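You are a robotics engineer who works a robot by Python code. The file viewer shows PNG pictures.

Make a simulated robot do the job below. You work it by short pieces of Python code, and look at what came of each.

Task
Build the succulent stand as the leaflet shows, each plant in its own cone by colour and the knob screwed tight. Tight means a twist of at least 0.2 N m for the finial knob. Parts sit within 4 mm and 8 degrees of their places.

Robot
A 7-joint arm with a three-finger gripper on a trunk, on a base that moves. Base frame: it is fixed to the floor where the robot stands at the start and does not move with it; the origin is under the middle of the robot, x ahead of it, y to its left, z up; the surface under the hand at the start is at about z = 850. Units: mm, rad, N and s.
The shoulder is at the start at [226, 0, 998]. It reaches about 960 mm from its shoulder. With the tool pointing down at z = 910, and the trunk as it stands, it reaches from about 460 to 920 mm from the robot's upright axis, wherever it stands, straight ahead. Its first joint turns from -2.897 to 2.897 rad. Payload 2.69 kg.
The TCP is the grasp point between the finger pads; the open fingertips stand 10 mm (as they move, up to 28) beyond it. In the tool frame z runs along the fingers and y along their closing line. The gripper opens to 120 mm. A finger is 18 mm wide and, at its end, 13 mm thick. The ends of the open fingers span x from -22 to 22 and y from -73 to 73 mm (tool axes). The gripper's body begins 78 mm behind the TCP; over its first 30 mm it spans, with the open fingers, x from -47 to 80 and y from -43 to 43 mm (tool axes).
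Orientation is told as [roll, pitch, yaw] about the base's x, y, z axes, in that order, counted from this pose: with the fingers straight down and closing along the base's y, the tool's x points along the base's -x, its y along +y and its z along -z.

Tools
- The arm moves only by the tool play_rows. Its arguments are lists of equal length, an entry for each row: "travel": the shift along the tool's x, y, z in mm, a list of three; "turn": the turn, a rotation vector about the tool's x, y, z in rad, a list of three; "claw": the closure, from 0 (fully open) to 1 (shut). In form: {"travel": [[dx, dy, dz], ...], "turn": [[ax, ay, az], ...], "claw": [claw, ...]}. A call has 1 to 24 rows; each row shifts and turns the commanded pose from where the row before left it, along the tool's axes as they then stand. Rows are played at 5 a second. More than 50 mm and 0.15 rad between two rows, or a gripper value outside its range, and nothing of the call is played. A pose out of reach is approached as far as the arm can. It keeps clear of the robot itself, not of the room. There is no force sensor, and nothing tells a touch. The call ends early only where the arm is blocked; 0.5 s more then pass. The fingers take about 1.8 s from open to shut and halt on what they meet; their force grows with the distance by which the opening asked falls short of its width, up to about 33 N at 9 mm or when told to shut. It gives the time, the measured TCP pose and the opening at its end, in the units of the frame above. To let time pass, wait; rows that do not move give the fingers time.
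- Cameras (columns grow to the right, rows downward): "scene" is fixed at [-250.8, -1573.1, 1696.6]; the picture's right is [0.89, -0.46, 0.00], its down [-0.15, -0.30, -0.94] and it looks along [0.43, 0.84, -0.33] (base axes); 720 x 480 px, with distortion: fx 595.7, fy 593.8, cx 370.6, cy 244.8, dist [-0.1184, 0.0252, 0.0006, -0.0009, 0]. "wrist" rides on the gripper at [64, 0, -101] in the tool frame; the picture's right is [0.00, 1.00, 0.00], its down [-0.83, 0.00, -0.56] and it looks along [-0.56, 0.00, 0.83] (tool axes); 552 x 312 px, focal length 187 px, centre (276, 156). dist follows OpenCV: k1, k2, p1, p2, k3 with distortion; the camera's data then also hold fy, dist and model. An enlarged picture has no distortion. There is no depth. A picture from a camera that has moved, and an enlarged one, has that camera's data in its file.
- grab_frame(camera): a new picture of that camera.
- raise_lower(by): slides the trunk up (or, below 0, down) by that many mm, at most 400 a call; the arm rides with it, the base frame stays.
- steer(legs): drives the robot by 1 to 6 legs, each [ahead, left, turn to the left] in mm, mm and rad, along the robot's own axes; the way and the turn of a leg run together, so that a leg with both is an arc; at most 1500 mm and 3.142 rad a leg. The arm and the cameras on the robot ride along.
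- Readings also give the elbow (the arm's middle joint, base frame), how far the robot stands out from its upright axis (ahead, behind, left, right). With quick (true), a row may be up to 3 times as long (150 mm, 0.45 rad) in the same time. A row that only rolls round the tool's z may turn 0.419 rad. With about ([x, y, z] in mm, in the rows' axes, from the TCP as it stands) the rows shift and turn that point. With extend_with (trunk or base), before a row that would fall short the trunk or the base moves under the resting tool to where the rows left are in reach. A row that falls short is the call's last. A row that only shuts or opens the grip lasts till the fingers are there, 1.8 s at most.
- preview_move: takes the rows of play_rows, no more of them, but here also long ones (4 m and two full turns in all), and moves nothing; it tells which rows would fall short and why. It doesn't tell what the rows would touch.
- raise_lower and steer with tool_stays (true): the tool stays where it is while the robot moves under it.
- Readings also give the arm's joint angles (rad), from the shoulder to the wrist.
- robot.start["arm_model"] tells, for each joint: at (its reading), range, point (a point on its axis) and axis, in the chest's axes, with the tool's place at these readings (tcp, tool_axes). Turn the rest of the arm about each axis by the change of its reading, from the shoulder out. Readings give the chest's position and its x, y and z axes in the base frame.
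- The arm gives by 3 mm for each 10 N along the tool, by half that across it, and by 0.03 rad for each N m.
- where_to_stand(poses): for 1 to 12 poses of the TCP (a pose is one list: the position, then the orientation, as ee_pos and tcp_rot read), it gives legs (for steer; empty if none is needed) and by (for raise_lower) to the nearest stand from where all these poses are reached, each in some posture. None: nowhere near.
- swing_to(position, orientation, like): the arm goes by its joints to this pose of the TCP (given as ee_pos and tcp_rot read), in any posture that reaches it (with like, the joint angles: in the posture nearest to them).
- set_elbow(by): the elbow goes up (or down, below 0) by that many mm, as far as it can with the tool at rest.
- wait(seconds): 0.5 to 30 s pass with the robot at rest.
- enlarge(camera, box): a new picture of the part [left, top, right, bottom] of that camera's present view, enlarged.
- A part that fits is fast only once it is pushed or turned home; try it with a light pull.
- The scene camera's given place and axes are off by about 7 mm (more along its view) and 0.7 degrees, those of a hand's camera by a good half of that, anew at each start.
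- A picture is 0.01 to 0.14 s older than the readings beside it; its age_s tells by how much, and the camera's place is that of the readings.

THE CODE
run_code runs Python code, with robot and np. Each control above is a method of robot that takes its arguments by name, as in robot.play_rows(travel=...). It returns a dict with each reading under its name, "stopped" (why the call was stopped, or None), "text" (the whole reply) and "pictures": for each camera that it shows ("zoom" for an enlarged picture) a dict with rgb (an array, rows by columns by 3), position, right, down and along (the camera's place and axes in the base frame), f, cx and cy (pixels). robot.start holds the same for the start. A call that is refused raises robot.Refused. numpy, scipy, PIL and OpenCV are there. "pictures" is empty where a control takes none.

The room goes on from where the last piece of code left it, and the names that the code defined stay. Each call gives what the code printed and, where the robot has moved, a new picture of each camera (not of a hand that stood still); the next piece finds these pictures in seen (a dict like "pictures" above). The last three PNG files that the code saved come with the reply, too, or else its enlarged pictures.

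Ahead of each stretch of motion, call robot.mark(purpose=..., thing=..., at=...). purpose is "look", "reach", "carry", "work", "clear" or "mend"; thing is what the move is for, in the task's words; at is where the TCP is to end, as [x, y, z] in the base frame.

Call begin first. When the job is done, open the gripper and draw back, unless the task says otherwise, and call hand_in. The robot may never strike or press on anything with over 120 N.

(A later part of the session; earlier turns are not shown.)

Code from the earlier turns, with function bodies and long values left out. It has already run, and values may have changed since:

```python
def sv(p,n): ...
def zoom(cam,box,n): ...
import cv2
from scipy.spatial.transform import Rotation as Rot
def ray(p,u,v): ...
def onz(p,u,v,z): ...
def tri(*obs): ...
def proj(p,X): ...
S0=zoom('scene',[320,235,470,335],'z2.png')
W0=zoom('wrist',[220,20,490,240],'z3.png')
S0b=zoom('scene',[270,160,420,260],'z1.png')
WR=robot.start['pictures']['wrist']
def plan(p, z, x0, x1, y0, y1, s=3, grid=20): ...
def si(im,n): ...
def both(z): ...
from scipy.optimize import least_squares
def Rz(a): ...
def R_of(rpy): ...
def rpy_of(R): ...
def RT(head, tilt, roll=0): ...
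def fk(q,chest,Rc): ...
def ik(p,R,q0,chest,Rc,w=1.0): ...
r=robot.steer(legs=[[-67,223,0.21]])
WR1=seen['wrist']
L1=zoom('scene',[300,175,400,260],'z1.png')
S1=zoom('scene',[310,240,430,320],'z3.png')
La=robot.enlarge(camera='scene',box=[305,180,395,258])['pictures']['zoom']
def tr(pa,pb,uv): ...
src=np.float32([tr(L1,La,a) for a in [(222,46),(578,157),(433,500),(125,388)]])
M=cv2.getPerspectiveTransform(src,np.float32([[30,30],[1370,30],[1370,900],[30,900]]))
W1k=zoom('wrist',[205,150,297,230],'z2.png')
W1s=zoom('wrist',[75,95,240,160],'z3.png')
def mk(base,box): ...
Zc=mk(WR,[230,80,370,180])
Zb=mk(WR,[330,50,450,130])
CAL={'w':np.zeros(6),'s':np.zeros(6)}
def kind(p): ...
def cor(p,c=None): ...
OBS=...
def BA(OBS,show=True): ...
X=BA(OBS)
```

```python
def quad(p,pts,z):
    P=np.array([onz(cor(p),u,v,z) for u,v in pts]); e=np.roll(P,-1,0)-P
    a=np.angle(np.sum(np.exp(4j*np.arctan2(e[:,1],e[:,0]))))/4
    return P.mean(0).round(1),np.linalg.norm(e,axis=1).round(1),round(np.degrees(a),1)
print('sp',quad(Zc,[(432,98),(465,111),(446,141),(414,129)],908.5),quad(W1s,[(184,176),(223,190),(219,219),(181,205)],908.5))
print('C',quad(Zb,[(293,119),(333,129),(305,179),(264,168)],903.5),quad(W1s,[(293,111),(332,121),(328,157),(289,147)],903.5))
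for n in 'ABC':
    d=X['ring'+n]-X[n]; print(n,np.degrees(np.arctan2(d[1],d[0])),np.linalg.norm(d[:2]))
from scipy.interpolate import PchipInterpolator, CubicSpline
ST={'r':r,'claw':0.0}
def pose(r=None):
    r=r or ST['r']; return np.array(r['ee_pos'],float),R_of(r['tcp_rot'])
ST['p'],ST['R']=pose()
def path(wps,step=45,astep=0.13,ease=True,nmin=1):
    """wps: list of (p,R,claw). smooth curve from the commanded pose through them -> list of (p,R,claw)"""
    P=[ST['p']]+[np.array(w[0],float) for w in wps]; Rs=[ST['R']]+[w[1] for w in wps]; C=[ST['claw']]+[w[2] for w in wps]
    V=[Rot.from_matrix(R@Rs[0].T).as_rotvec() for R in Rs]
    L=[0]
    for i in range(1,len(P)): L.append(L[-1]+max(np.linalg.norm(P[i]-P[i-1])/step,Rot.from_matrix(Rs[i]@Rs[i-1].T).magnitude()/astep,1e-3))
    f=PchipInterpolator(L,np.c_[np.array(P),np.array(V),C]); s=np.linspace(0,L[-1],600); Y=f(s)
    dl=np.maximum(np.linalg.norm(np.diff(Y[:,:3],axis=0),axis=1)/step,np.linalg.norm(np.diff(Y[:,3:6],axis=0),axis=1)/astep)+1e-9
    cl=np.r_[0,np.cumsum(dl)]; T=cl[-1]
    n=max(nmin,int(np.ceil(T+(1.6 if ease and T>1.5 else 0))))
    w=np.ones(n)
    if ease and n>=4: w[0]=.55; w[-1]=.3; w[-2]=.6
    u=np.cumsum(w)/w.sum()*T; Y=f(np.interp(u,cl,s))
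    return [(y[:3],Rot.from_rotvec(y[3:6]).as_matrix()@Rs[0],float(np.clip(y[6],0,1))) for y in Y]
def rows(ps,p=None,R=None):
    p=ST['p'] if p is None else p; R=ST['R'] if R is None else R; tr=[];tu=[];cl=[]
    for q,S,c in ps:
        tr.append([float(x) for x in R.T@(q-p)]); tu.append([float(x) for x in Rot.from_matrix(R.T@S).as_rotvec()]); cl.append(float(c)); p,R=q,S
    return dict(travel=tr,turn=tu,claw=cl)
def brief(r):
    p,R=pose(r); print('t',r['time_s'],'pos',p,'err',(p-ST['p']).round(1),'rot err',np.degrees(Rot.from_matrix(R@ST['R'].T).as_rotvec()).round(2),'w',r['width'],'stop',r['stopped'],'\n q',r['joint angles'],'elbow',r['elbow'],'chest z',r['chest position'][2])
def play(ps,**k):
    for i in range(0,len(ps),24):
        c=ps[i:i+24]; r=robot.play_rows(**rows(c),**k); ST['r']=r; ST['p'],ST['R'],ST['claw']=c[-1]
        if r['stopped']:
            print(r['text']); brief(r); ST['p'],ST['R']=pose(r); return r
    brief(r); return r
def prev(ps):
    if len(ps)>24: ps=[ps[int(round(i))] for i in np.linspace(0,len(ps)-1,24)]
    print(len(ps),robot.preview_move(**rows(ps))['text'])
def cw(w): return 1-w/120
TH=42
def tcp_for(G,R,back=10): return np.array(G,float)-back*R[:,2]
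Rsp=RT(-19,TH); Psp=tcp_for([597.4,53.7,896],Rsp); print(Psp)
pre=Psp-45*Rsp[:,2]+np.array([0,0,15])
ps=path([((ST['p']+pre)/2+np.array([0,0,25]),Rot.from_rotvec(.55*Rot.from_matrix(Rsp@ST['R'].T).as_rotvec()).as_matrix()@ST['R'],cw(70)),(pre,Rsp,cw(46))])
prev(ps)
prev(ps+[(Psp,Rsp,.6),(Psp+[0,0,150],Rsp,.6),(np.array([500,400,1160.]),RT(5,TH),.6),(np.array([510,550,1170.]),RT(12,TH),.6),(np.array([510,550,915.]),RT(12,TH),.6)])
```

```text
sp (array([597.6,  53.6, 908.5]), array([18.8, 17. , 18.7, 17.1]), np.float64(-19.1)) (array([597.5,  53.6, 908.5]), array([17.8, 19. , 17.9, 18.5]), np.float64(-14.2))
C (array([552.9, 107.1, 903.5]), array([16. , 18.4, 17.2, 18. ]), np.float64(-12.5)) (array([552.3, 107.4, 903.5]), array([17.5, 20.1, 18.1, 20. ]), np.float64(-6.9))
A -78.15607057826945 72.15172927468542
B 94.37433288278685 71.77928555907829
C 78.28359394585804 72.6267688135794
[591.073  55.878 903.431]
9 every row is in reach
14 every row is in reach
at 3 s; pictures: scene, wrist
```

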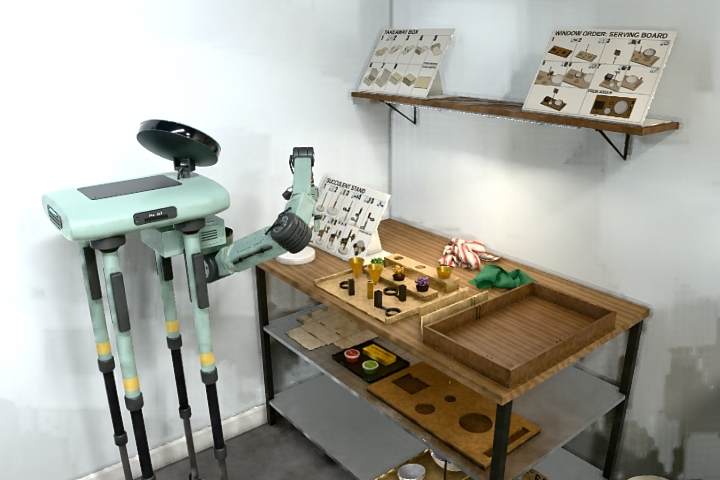

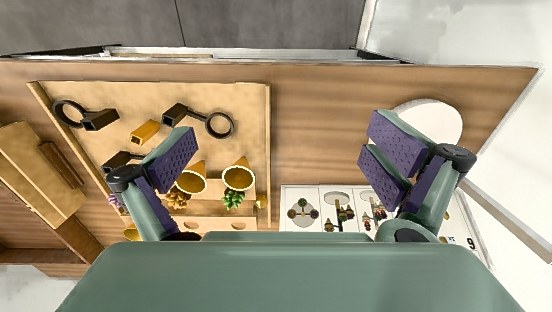

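```python
Rsp=RT(-17.5,TH); Psp=tcp_for([597.4,53.7,896],Rsp)
pre=Psp-45*Rsp[:,2]+np.array([0,0,15])
def mid(R0,R1,t): return Rot.from_rotvec(t*Rot.from_matrix(R1@R0.T).as_rotvec()).as_matrix()@R0
ps=path([((ST['p']+pre)/2+np.array([0,0,25]),mid(ST['R'],Rsp,.55),cw(75)),(pre,Rsp,cw(46))])
robot.mark(purpose='reach',thing='brass spacer',at=list(map(float,Psp)))
r=play(ps)
def up(p):
    q=dict(p); H,W=p['rgb'].shape[:2]; q['rgb']=np.ascontiguousarray(p['rgb'][::-1,::-1]); q['right']=-np.array(p['right']); q['down']=-np.array(p['down']); q['cx']=W-p['cx']; q['cy']=H-p['cy']; return q
def Z(cam,box): return robot.enlarge(camera=cam,box=[int(round(b)) for b in box])['pictures']['zoom']
def GF(cam): return robot.grab_frame(camera=cam)['pictures'][cam]
W2=GF('wrist')
print(proj(cor(W2),[[597.4,53.7,908.5],[597.4,53.7,850]]))
W2z=Z('wrist',[176,30,376,200]); sv(W2z,'z1.png')
S2=Z('scene',[250,180,370,275]); sv(S2,'z2.png')
```

```text
t 4.8 pos [560.8  65.2 952.6] err [-1.5  0.4  0.7] rot err [ 0.25 -0.2   0.12] w 45.5 stop None 
 q [1.848, 1.585, -1.155, 2.354, -1.892, 1.466, -2.124] elbow [138.7, -102.2, 1019.4] chest z 998.5
[[280.783 114.517]
 [280.871  58.278]]
at 5 s; pictures: scene, wrist, z1.png, z2.png
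```

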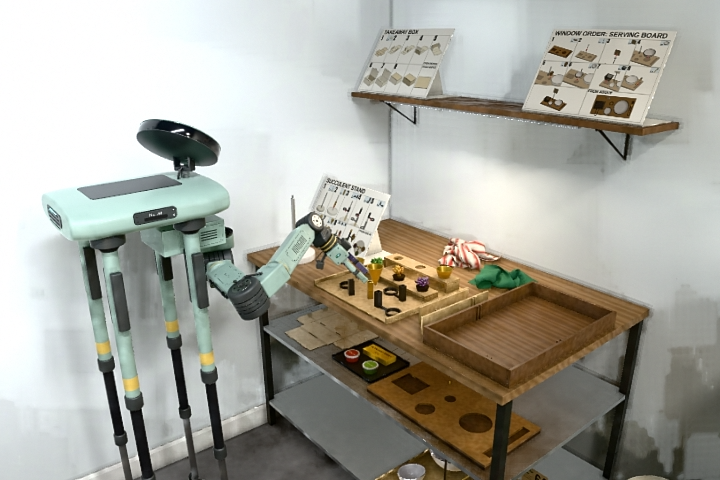

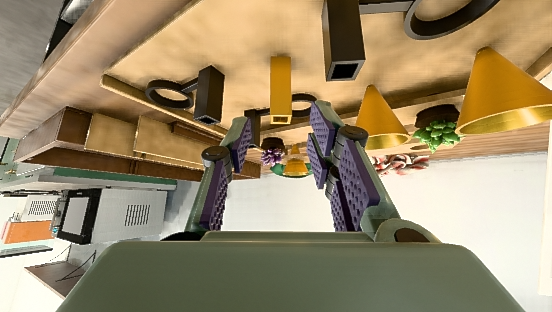

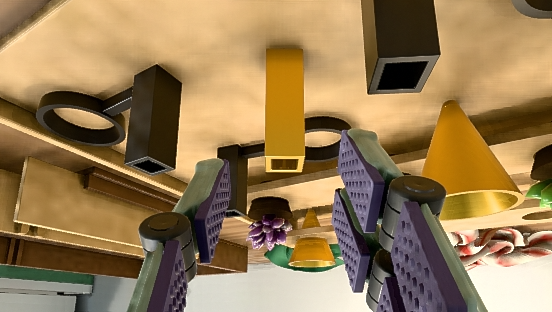

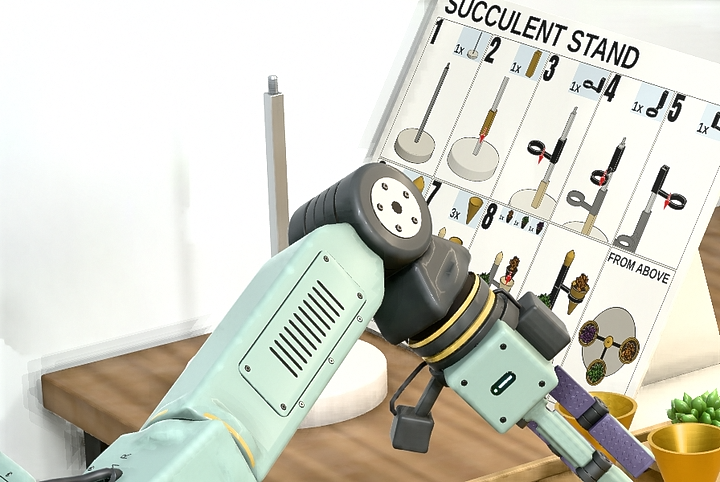

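```python
def big(p,n,s=2,marks=(),lines=(),grid=50):
    im=cv2.resize(p['rgb'],None,fx=s,fy=s,interpolation=cv2.INTER_CUBIC)
    H,W=p['rgb'].shape[:2]
    if grid:
        for u in range(0,W,grid): cv2.line(im,(u*s,0),(u*s,8),(255,0,0),1); cv2.putText(im,str(u*s),(u*s+2,18),0,.35,(255,0,0),1)
        for v in range(0,H,grid): cv2.line(im,(0,v*s),(8,v*s),(255,0,0),1); cv2.putText(im,str(v*s),(9,v*s+4),0,.35,(255,0,0),1)
    for P in marks:
        u,v=proj(cor(p),P)[0]*s-.5; cv2.drawMarker(im,(int(round(u)),int(round(v))),(0,255,255),cv2.MARKER_CROSS,9,1)
    for L in lines:
        uv=proj(cor(p),L)*s-.5; cv2.polylines(im,[np.round(uv*16).astype(np.int32)],False,(0,255,255),1,cv2.LINE_AA,4)
    si(im,n); q=dict(p); q['f']=p['f']*s;q['cx']=p['cx']*s;q['cy']=p['cy']*s;q['rgb']=im; return q
def sq(c,w,h,z):
    a=np.radians(h); return np.array([[c[0],c[1],z]+Rz(a)@[i*w/2,j*w/2,0] for i,j in [(-1,-1),(1,-1),(1,1),(-1,1),(-1,-1)]])
def circ(c,r,z): t=np.linspace(0,2*np.pi,49); return np.stack([c[0]+r*np.cos(t),c[1]+r*np.sin(t),np.full(49,z)],1)
W2a=big(Z('wrist',[190,45,370,146]),'z1.png',lines=[sq(X['sp'],18,-17.5,908.5),sq(X['sp'],18,-17.5,850),sq(X['A'],18,12,903.6),sq(X['C'],18,-12,903.6)])
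W2b=big(Z('wrist',[330,20,552,160]),'z2.png',marks=[X['coneL'],X['coneM']])
W2c=big(Z('wrist',[226,125,336,187]),'z3.png')
```

```text
at 5 s; pictures: z1.png, z2.png, z3.png
```

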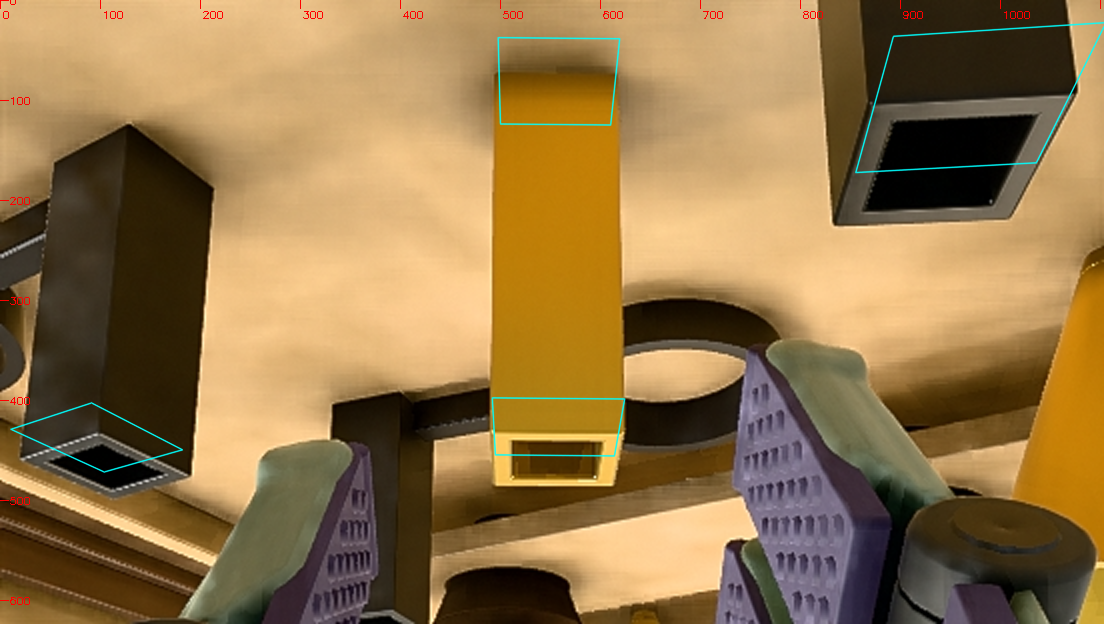

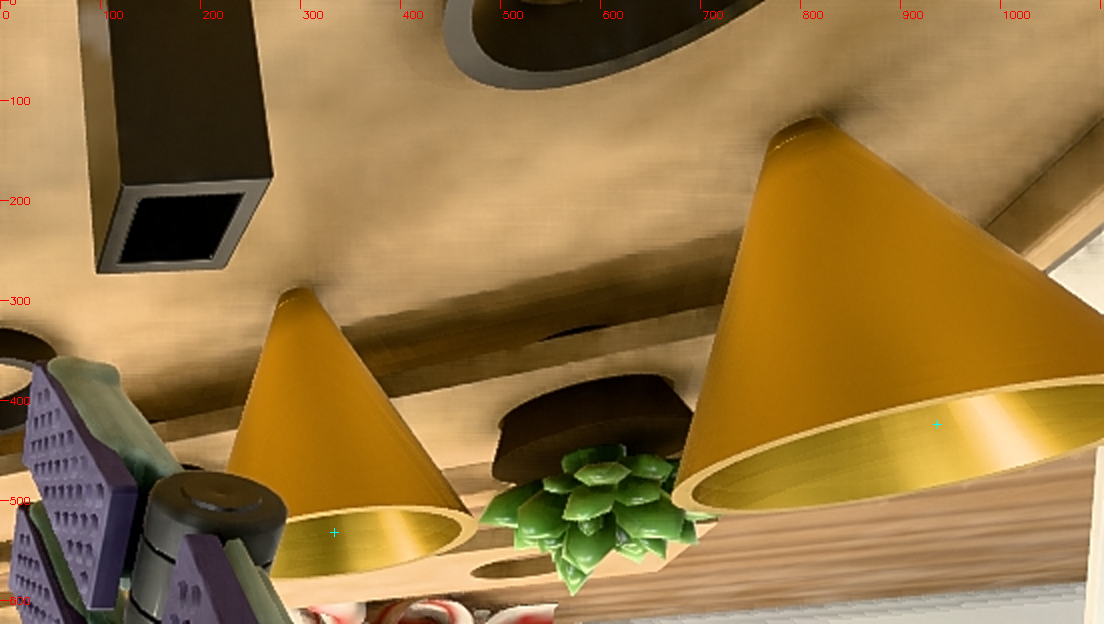

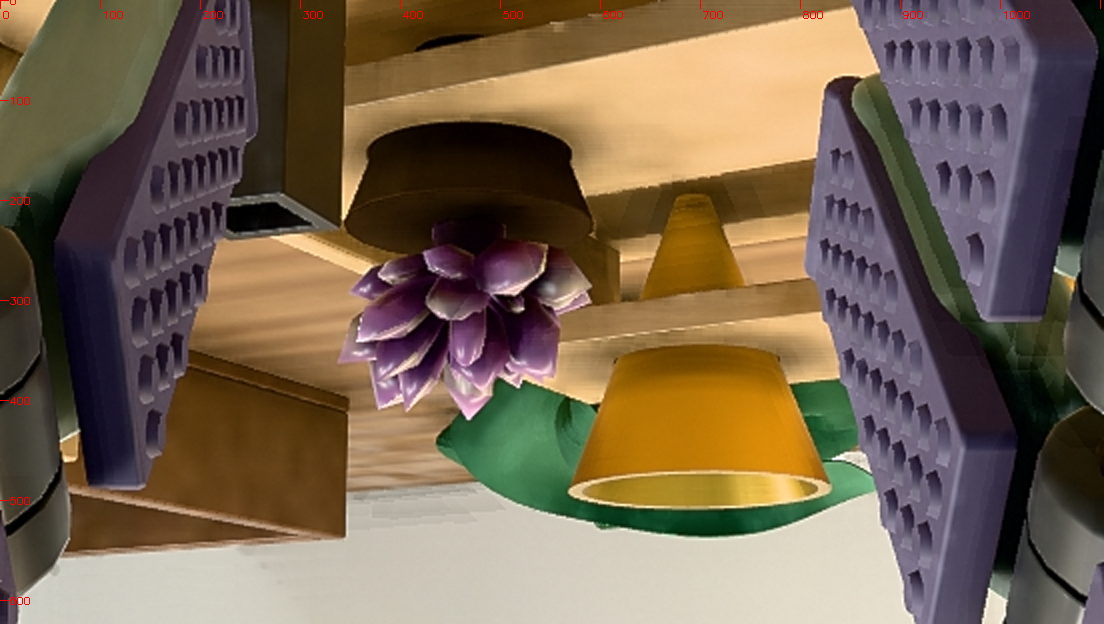

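```python
def dg(a,b,c,d):
    h=lambda p:np.r_[p,1.]; x=np.cross(np.cross(h(a),h(c)),np.cross(h(b),h(d))); return tuple(x[:2]/x[2])
spq=[(491,433),(625,433),(615,486),(493,486)]; Aq=[(21,458),(100,433),(191,475),(114,498)]; Cq=[(869,103),(1077,94),(1011,218),(833,225)]
OBS['sp'].append((W2a,*dg(*spq))); OBS['A'].append((W2a,*dg(*Aq))); OBS['C'].append((W2a,*dg(*Cq))); OBS['B'].append((W2c,253,215.5))
OBS['spb']=[(W2a,494,73),(W1s,253,128)]
del OBS['spb']
OBS['coneR']=[(W2c,700,490),(S0,595,163)]
OBS['coneM'].append((W2b,335,542,1.5))
X=BA(OBS)
print(quad(W2a,spq,X['sp'][2]),quad(W2a,Aq,X['A'][2]),quad(W2a,Cq,X['C'][2]))
for z in (850,855,857,860): print(z,onz(cor(W2a),494,73,z),onz(cor(W2a),618,73,z))
def totool(p,Xw,r=None):
    a,R=pose(r); return (np.array(Xw)-a)@R
# finger tip points: intersect rays with the pad planes
a,R=pose()
def onplane(p,u,v,P0,n):
    o,d=ray(cor(p),u,v); return o+d*((P0-o)@n)/(d@n)
for nm,(u,v),y in [('thumb tip lo',(368,450),-22.75),('thumb tip hi',(377,548),-22.75),('f1 tip lo',(748,350),22.75),('f1 tip hi',(734,484),22.75)]:
    print(nm,totool(W2a,onplane(W2a,u,v,a+y*R[:,1],R[:,1])))
print('f2 tip',totool(W2c,onplane(W2c,826,88,a+22.75*R[:,1],R[:,1])),totool(W2c,onplane(W2c,806,272,a+22.75*R[:,1],R[:,1])))
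print('cam',totool(W2a,cor(W2a)['position']))
```

```text
w [-4.355  1.348 -4.913] [-0.472 -0.163 -0.428] s [ 4.253 -2.772  2.779] [-0.156  0.316  0.003]
sp [597.1  51.3 914.8] [0.2, 0.3, 0.1, 0.2]
A [590.  -21.6 909.8] [0.2, 1.0, 0.9, 0.1]
B [683.3 -17.4 909.8] [0.7, 0.6, 0.1]
C [552.5 104.5 909.6] [0.2, 0.9, 0.4, 0.5]
ringA [604.7 -92.2 864.4] [0.3, 0.3]
ringB [677.6  53.6 865.4] [0.8, 0.7]
ringC [567.5 175.9 862.1] [0.5, 0.7]
coneL [634.3 229.7 922.9] [0.3, 0.4]
coneM [663.9 141.3 924.5] [0.6, 0.2, 2.7]
holeL [818.4 245.9 893.1] [0.4, 0.4]
holeM [842.9 127.8 894.7] [0.2, 0.1, 1.3]
coneR [866.4  10.2 924.8] [0.0, 0.1]
(array([597.7,  51.3, 914.8]), array([18.7, 18.4, 18.9, 18.4]), np.float64(-17.2)) (array([590. , -21.5, 909.8]), array([18.2, 17.9, 18.8, 18.4]), np.float64(13.3)) (array([552.9, 104.2, 909.6]), array([18.6, 18. , 18.6, 18.1]), np.float64(-13.2))
850 [591.794  42.746 850.   ] [597.502  61.503 850.   ]
855 [586.482  44.646 855.   ] [591.981  62.717 855.   ]
857 [584.357  45.406 857.   ] [589.772  63.203 857.   ]
860 [581.17   46.547 860.   ] [586.46   63.931 860.   ]
thumb tip lo [ 17.73  -22.75    6.606]
thumb tip hi [  5.82  -22.75    7.838]
f1 tip lo [15.045 22.75  48.089]
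f1 tip hi [-3.741 22.75  46.77 ]
f2 tip [-14.068  22.75   47.656] [-33.309  22.75   46.805]
cam [  64.508   -5.797 -104.188]
at 5 s; pictures: none, as the robot has not moved
```

```python
TOOLOBS=[]  # (pic, pose, tool point, (u,v), sigma_mm(u,v))
po2=pose()
uvg=(np.array([734,484])+tr(W2c,W2a,(826,88)))/2
print(uvg)
TOOLOBS.append((W2a,po2,[0,22.75,28],uvg,(.4,.8)))
TOOLOBS.append((W2a,po2,[0,-22.75,28],(374.5,uvg[1]),(.4,1.5)))
def BA(OBS,show=True):
    names=list(OBS); X0=np.array([tri(*[(cor(o[0]),)+tuple(o[1:3]) for o in OBS[n]])[0] for n in names])
    def f(x):
        cw_,cs=x[:6],x[6:12]; X=x[12:].reshape(-1,3); r=[cw_[:3]/2.5,cw_[3:]/.005,cs[:3]/np.array([5,5,10]),cs[3:]/.008]
        for p,(a,R),pt,uv,sg in TOOLOBS:
            q=cor(p,cw_); P=a+R@pt; r.append((proj(q,P)[0]-uv)/np.array(sg)*((P-q['position'])@q['along'])/q['f'])
        for n,P in zip(names,X):
            for o in OBS[n]:
                q=cor(o[0],cw_ if kind(o[0])=='w' else cs); d=np.linalg.norm(P-q['position'])
                sig=np.hypot(1.0,(o[3] if len(o)>3 else 0.5)*q['f']/d)
                r.append((proj(q,P)[0]-o[1:3])/sig)
        return np.concatenate(r)
    s=least_squares(f,np.r_[CAL['w'],CAL['s'],X0.ravel()],x_scale=np.r_[[1,1,1,.002,.002,.002]*2,np.ones(X0.size)])
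    CAL['w'],CAL['s']=s.x[:6],s.x[6:12]; X=dict(zip(names,s.x[12:].reshape(-1,3)))
    if show:
        print('w',CAL['w'][:3],np.degrees(CAL['w'][3:]),'s',CAL['s'][:3],np.degrees(CAL['s'][3:]),'tool res',s.fun[12:12+2*len(TOOLOBS)].round(1))
        for n in names: print(n,X[n].round(1),[round(float(np.linalg.norm(proj(cor(o[0]),X[n])[0]-o[1:3])*np.linalg.norm(X[n]-o[0]['position'])/o[0]['f']),1) for o in OBS[n]])
    return X
X=BA(OBS)
print('cam',totool(W2a,cor(W2a)['position']),'spacer in tool',totool(0,X['sp']))
print(quad(W2a,spq,X['sp'][2]))
for z in (855,857): print(z,onz(cor(W2a),494,73,z),onz(cor(W2a),618,73,z))
print('post',[onz(cor(S0b),122,440,z) for z in (865,870,875,880)])
```

```text
[729.737 515.022]
w [-1.163  1.483 -5.653] [-0.632 -0.123 -0.517] s [ 3.939 -2.849  2.914] [-0.1    0.282 -0.112] tool res [ 0.5  0.1 -0.3 -0.4]
sp [597.4  54.7 915.7] [0.2, 0.2, 0.1, 0.2]
A [590.4 -18.3 910.7] [0.2, 0.9, 0.9, 0.2]
B [683.8 -14.  910.9] [0.7, 0.6, 0.1]
C [552.6 107.7 910.4] [0.2, 0.9, 0.3, 0.5]
ringA [605.4 -88.9 865.2] [0.3, 0.3]
ringB [678.2  57.2 866.4] [0.8, 0.7]
ringC [567.7 179.2 862.8] [0.5, 0.7]
coneL [634.4 233.2 923.9] [0.3, 0.4]
coneM [664.2 144.7 925.5] [0.6, 0.2, 2.8]
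holeL [818.8 249.8 894.5] [0.3, 0.3]
holeM [843.5 131.5 896.1] [0.1, 0.1, 1.1]
coneR [867.1  13.8 926.2] [0.0, 0.0]
cam [  64.819   -2.604 -104.871] spacer in tool [-3.48   0.675 52.9  ]
(array([597.9,  54.7, 915.7]), array([18.7, 18.5, 18.9, 18.5]), np.float64(-17.0))
855 [587.918  47.485 855.   ] [593.4   65.67 855.  ]
857 [585.781  48.25  857.   ] [591.18   66.159 857.   ]
post [array([524.124, 572.574, 865.   ]), array([519.505, 559.709, 870.   ]), array([514.887, 546.843, 875.   ]), array([510.268, 533.978, 880.   ])]
at 5 s; pictures: none, as the robot has not moved
```

```python
Rsp=RT(-17.1,TH); Psp=tcp_for([597.6,54.7,903.5],Rsp)
bias=pose()[0]-ST['p']
ps=path([(Psp-bias*.7,Rsp,cw(36))],step=22)
r=play(ps+[(ps[-1][0],Rsp,cw(9))])
W3=GF('wrist')
W3a=big(Z('wrist',[176,40,376,180]),'z1.png',lines=[sq([597.6,54.7],18.6,-17.1,915.7),sq([597.6,54.7],18.6,-17.1,855.7)])
S3=big(Z('scene',[325,250,415,310]),'z2.png',s=1,lines=[sq([597.6,54.7],18.6,-17.1,855.7)])
```

```text
t 6.8 pos [593.4  56.3 910.5] err [ 1.1 -0.1  0.1] rot err [ 0.15 -0.22  0.16] w 19.5 stop None 
 q [1.808, 1.539, -1.288, 2.302, -2.019, 1.396, -2.14] elbow [155.8, -105.5, 995.5] chest z 998.5
at 7 s; pictures: scene, wrist, z1.png, z2.png
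```

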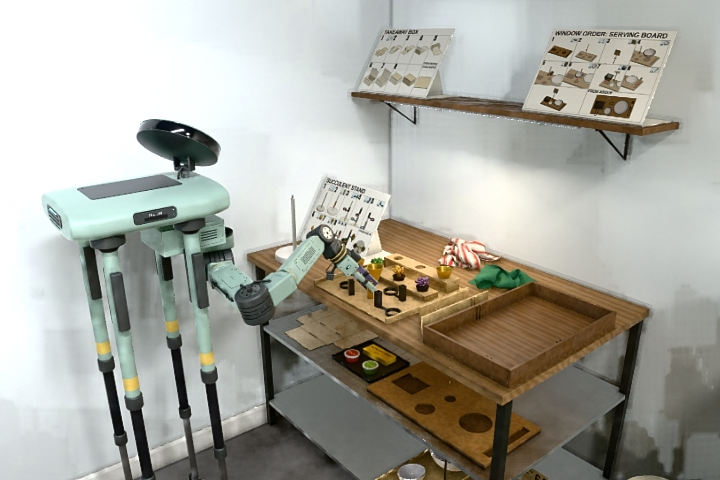

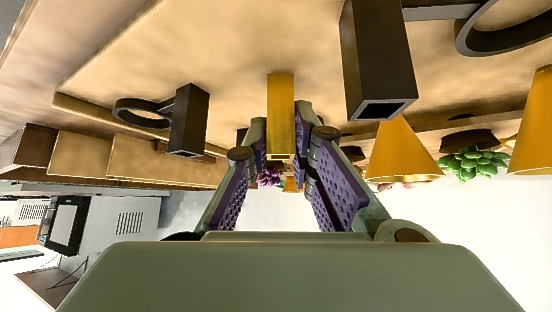

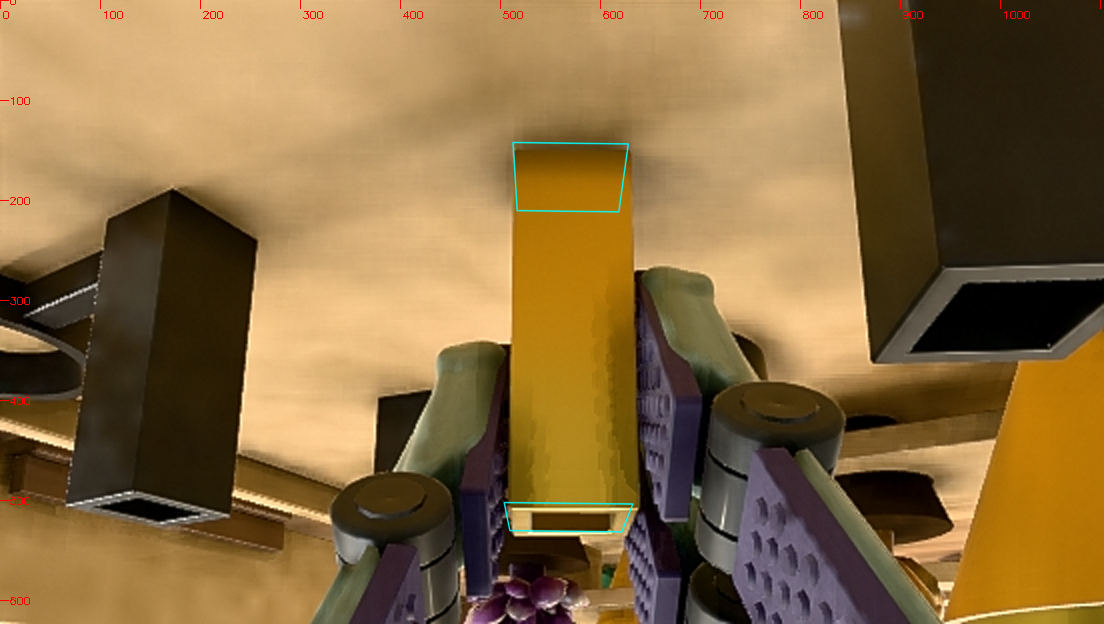

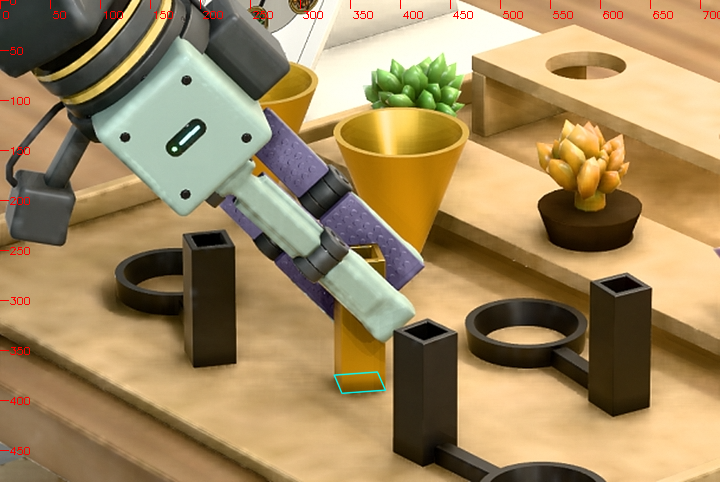

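```python
r=robot.grab_frame(camera='scene'); print(r['text'])
PB=Z('scene',[268,188,318,268]); PB2=big(PB,'z1.png')
for z in (868,872,876):
    B=onz(cor(S0b),122,440,z); o,d=ray(cor(S0b),109,168); t=np.linalg.norm((B-o)[:2])/np.linalg.norm(d[:2]); print(B,o+t*d)
Rp=RT(12,TH)
Pn=np.array([485,540,1185.])
ps=path([(ST['p']+[0,0,65],Rsp,ST['claw']),(np.array([540,250,1120.]),RT(-2,TH),ST['claw']),(Pn,Rp,ST['claw'])])
prev(ps)
```

```text
taken
[521.353 564.855 868.   ] [ 520.09   565.308 1104.278]
[517.658 554.563 872.   ] [ 516.401  555.014 1107.14 ]
[513.963 544.27  876.   ] [ 512.712  544.719 1110.002]
16 every row is in reach
at 7 s; pictures: scene, wrist, z1.png
```

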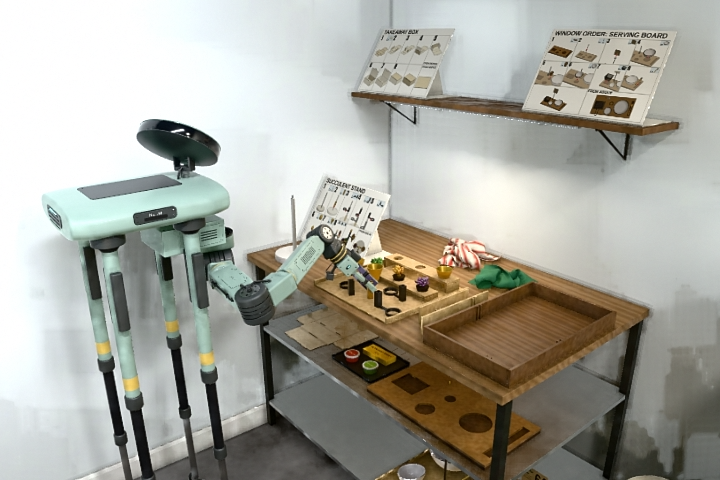

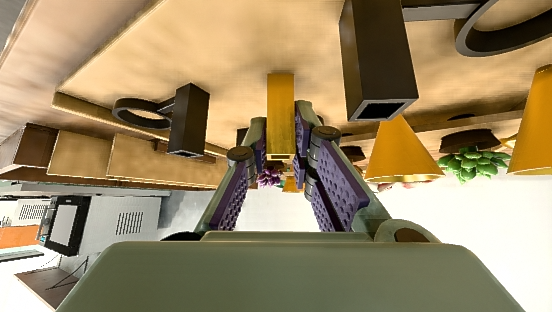

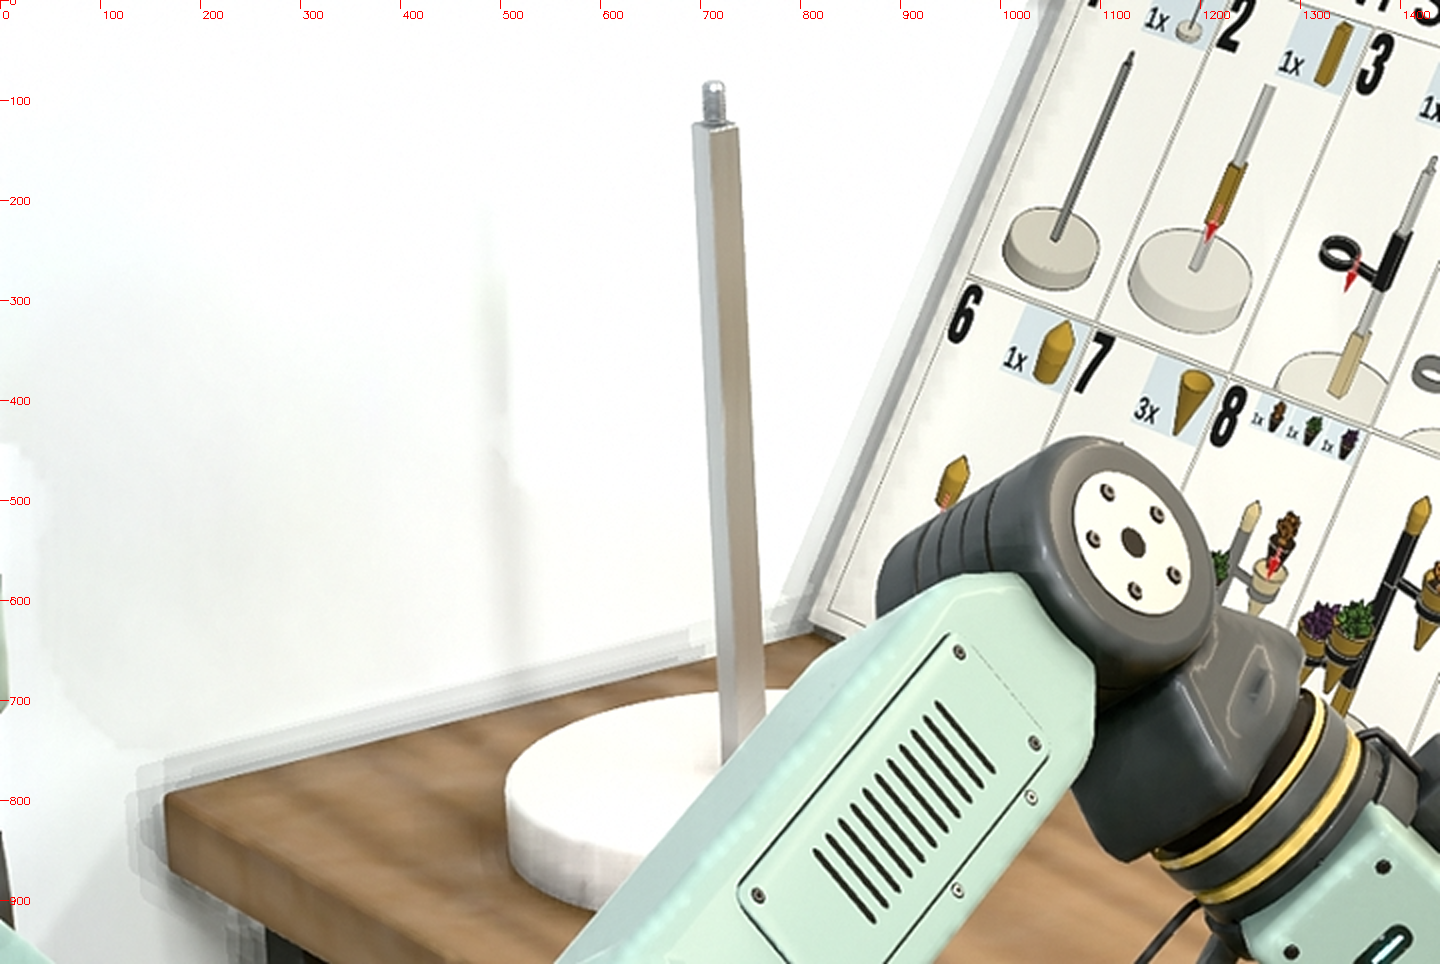

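```python
a,R=pose(); HOLD=(np.array([597.7,54.5,855.8])-a)@R; print('spacer bottom in tool',HOLD)
Rp=RT(7,TH); Pn=np.array([515,547,1128.])-Rp@HOLD
ps=path([(ST['p']+[0,0,65],Rsp,ST['claw']),(np.array([545,250,1125.]),RT(-5,TH),ST['claw']),(Pn+[0,-70,2],RT(5,TH),ST['claw']),(Pn,Rp,ST['claw'])])
robot.mark(purpose='carry',thing='brass spacer',at=[508.,546.,930.])
r=play(ps)
W4=GF('wrist')
W4a=big(Z('wrist',[222,25,338,105]),'z1.png')
S4=big(Z('scene',[265,165,335,215]),'z2.png')
```

```text
spacer bottom in tool [33.283 -0.672 43.653]
t 10.4 pos [ 509.9  547.8 1184. ] err [-0.6  0.7  1.3] rot err [-0.2   0.21 -0.16] w 9.4 stop None 
 q [0.508, 2.164, -0.965, 1.794, -1.588, 1.92, -1.705] elbow [412.4, 202.9, 1214.3] chest z 997.5
at 10 s; pictures: scene, wrist, z1.png, z2.png
```

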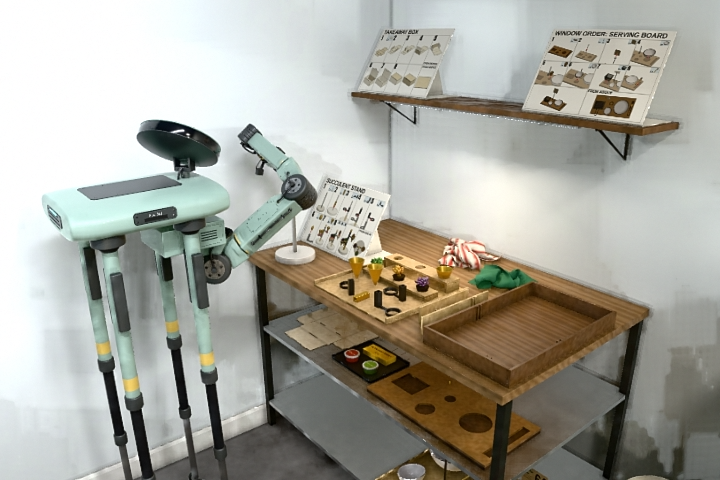

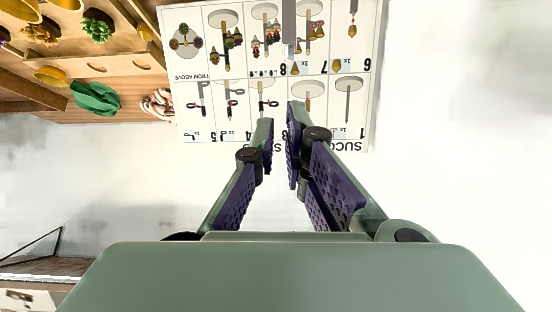

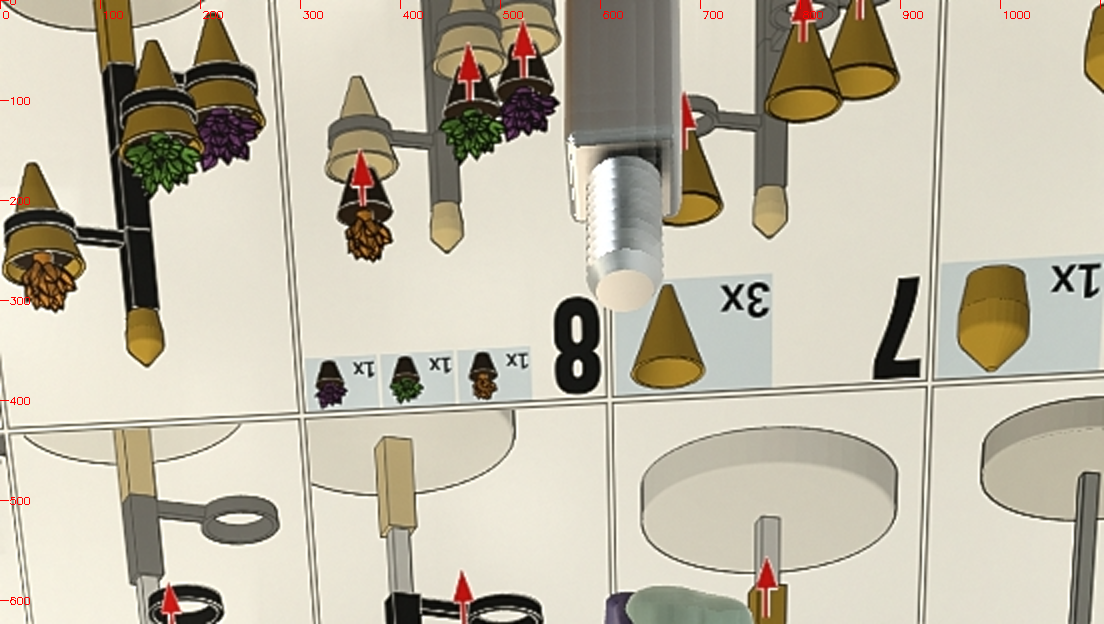

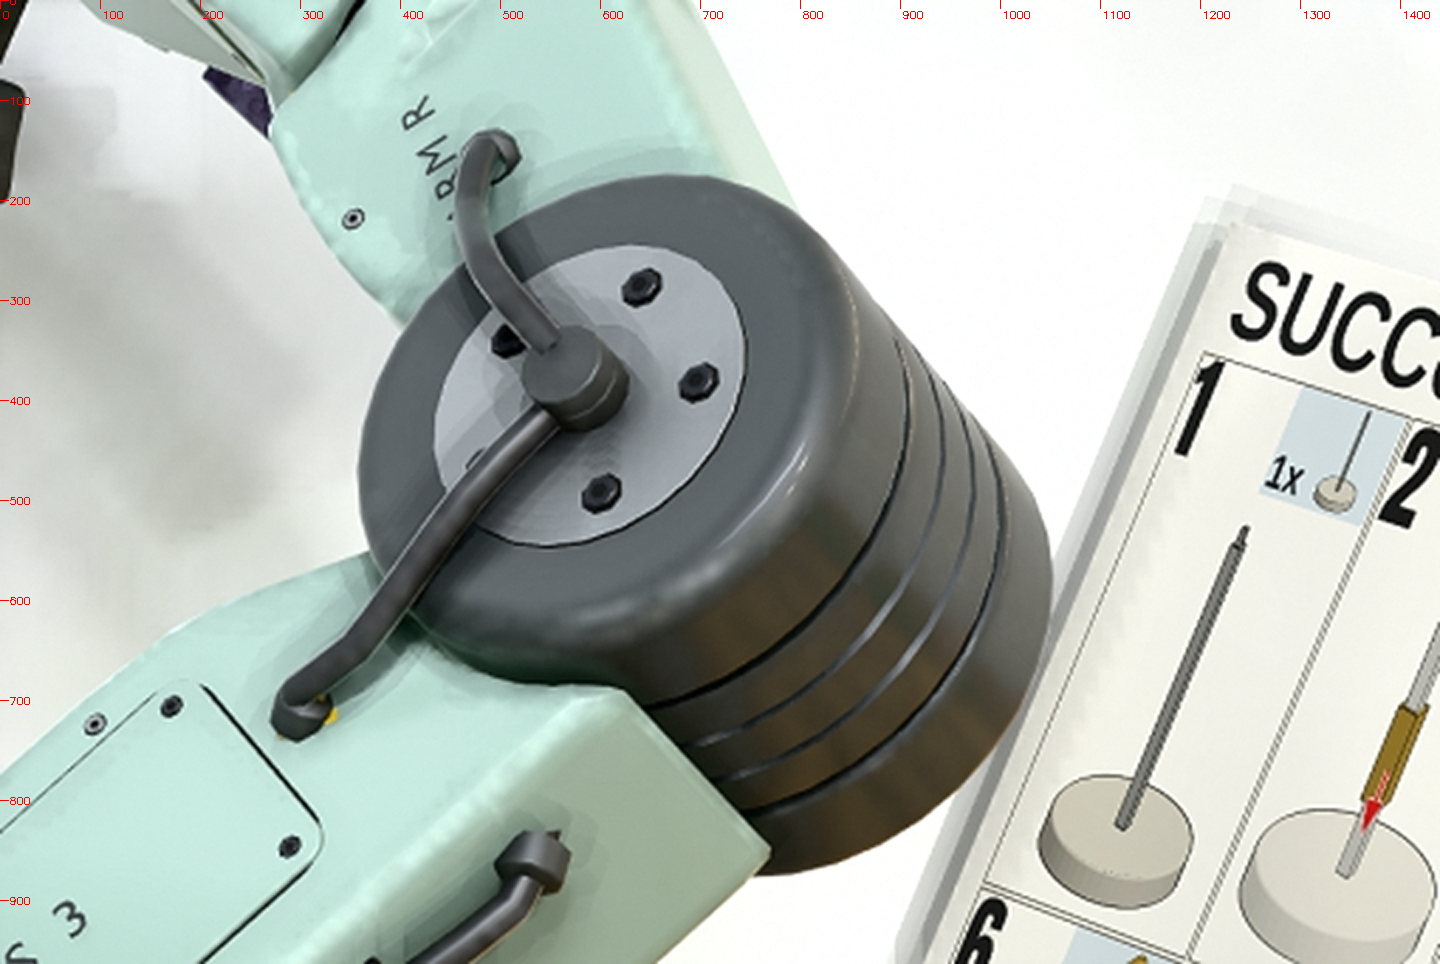

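```python
S5=big(Z('scene',[325,250,415,315]),'z1.png',marks=[X[k] for k in ('A','B','C','coneL','coneM','ringA','ringB','ringC')])
W4b=big(Z('wrist',[196,90,376,245]),'z2.png')
q=dict(W3); sub=cv2.resize(W3['rgb'][90:245,196:376],None,fx=4,fy=4,interpolation=cv2.INTER_CUBIC); sub2=cv2.resize(W4['rgb'][90:245,196:376],None,fx=4,fy=4,interpolation=cv2.INTER_CUBIC)
si(np.hstack([sub,sub2]),'z3.png')
```

```text
at 10 s; pictures: z1.png, z2.png, z3.png
```

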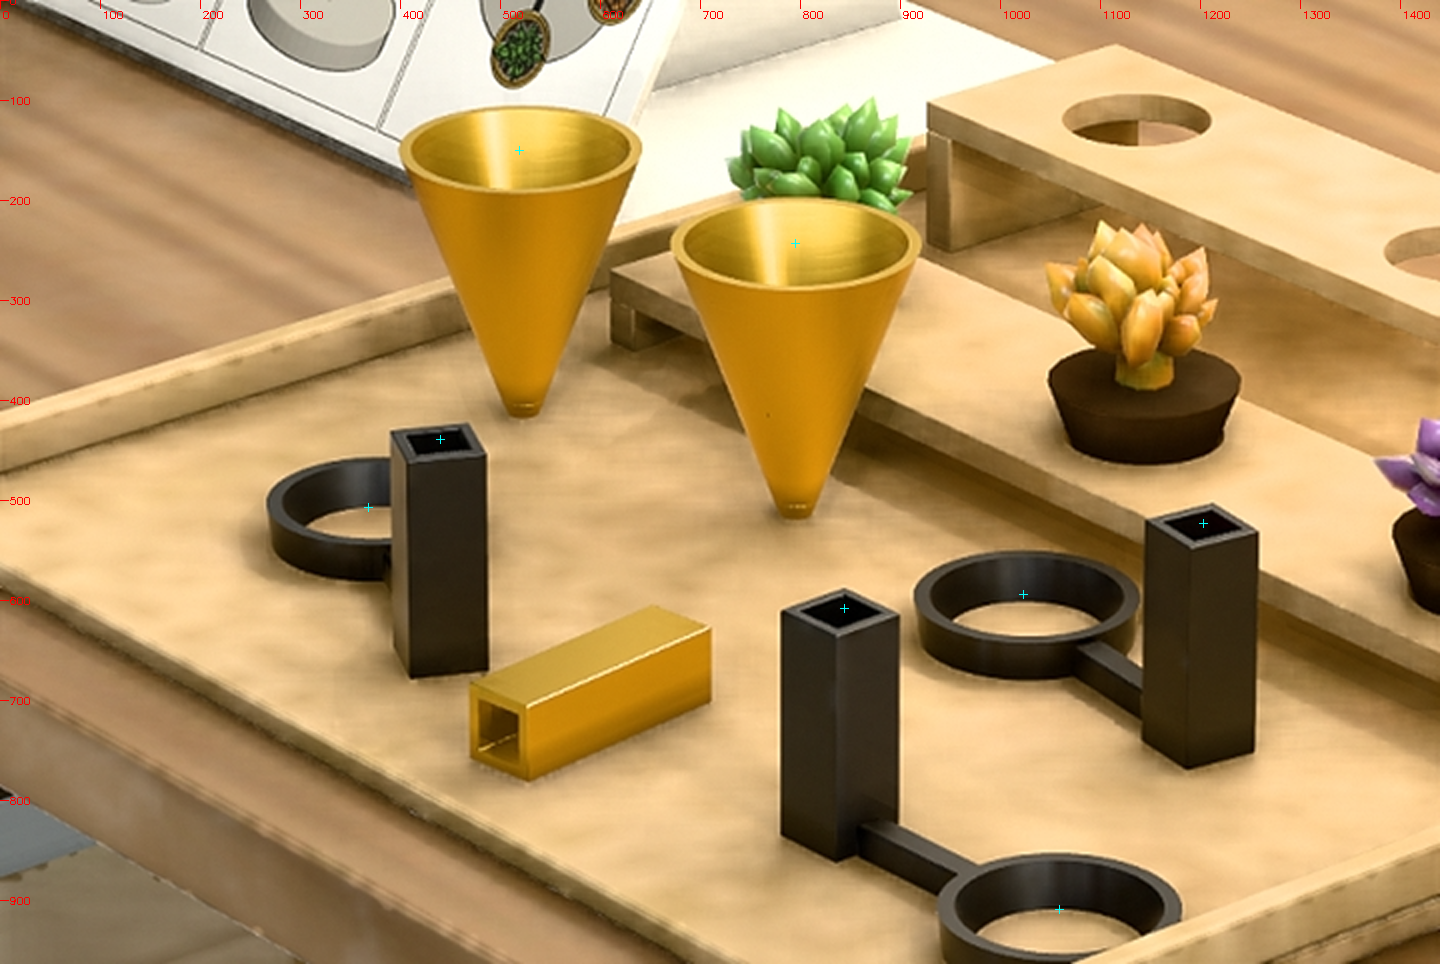

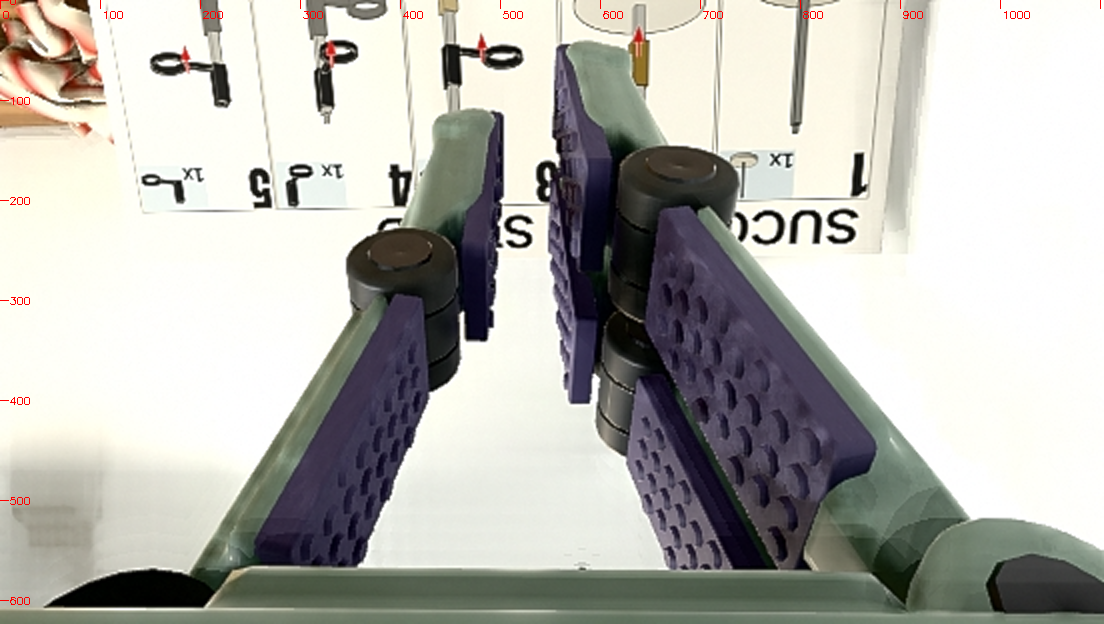

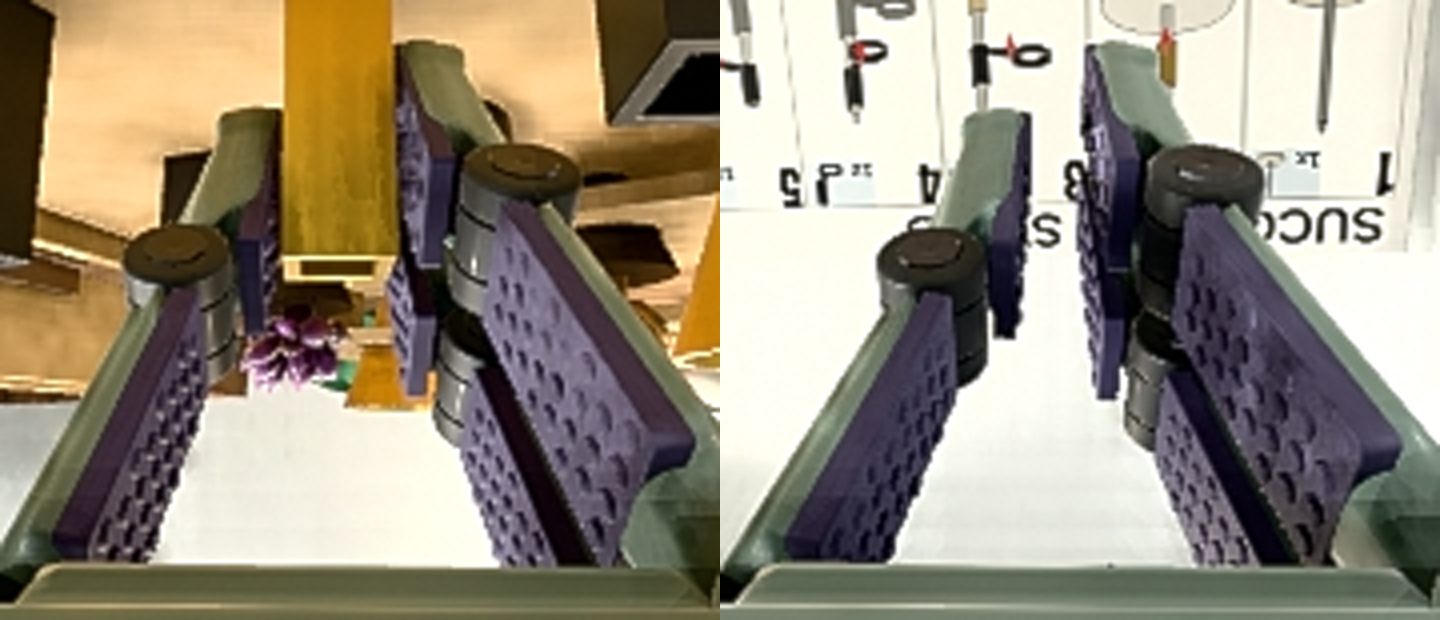

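```python
print([repr(p[2]) for p in ps]); print(np.array([p[0] for p in ps]).round(0))
top=[(470,683),(655,604),(712,628),(527,706)]
for z in (874.5,): print(quad(S5,top,z),[onz(cor(S5),*t,z).round(1) for t in top])
OBS['stud']=[(W4a,625,290),(PB2,713,84)]
OBS['shoulder']=[(W4a,624,178),(PB2,715,124)]
X=BA(OBS)
print(quad(W4a,[(566,137),(682,134),(680,220),(573,222)],X['shoulder'][2]))
W4c=big(Z('wrist',[242,5,334,70]),'z1.png',s=2)
S6=big(Z('scene',[262,215,330,272]),'z2.png',s=2)
W4d=big(Z('wrist',[0,0,180,100]),'z3.png',s=2)
```

```text
['0.925', '0.925', '0.925', '0.925', '0.925', '0.925', '0.925', '0.925', '0.925', '0.925', '0.925', '0.925', '0.925', '0.925', '0.925', '0.925']
[[ 592.   56.  935.]
 [ 592.   56.  978.]
 [ 588.   73. 1018.]
 [ 580.  104. 1048.]
 [ 570.  140. 1072.]
 [ 561.  177. 1092.]
 [ 552.  216. 1111.]
 [ 544.  256. 1127.]
 [ 536.  296. 1143.]
 [ 527.  336. 1158.]
 [ 520.  378. 1170.]
 [ 514.  420. 1180.]
 [ 511.  464. 1184.]
 [ 510.  508. 1185.]
 [ 510.  534. 1184.]
 [ 510.  547. 1183.]]
(array([565.8,  56.2, 874.5]), array([60.1, 18.7, 59.4, 17.9]), np.float64(18.7)) [array([534.5,  55. , 874.5]), array([591.3,  74.9, 874.5]), array([596.8,  57. , 874.5]), array([540.5,  38.1, 874.5])]
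w [-1.211  1.768 -6.019] [-0.559 -0.103 -0.524] s [ 4.209 -1.819  0.101] [-0.054  0.287  0.21 ] tool res [ 0.3  0.  -0.1 -0.4]
sp [597.1  54.7 915.9] [0.2, 0.2, 0.2, 0.2]
A [590.1 -18.2 910.9] [0.2, 1.1, 1.0, 0.2]
B [683.7 -14.  910.8] [0.7, 0.7, 0.0]
C [552.3 107.8 910.8] [0.2, 0.8, 0.3, 0.4]
ringA [605.  -88.8 865. ] [0.0, 0.0]
ringB [677.9  57.3 866.3] [0.8, 0.7]
ringC [567.3 179.3 863.3] [0.5, 0.7]
coneL [634.1 233.2 924.5] [0.6, 0.9]
coneM [664.  144.8 925.7] [0.5, 0.5, 3.0]
holeL [819.1 249.9 894.3] [0.6, 0.6]
holeM [843.7 131.5 895.7] [0.1, 0.2, 1.1]
coneR [867.5  13.7 925.7] [0.2, 0.6]
stud [ 517.8  555.7 1109. ] [0.2, 0.3]
shoulder [ 517.7  555.5 1095.5] [0.0, 0.1]
(array([ 517.9,  555.7, 1095.5]), array([11.8, 11.3, 11.6, 11.3]), np.float64(10.9))
at 10 s; pictures: z1.png, z2.png, z3.png
```

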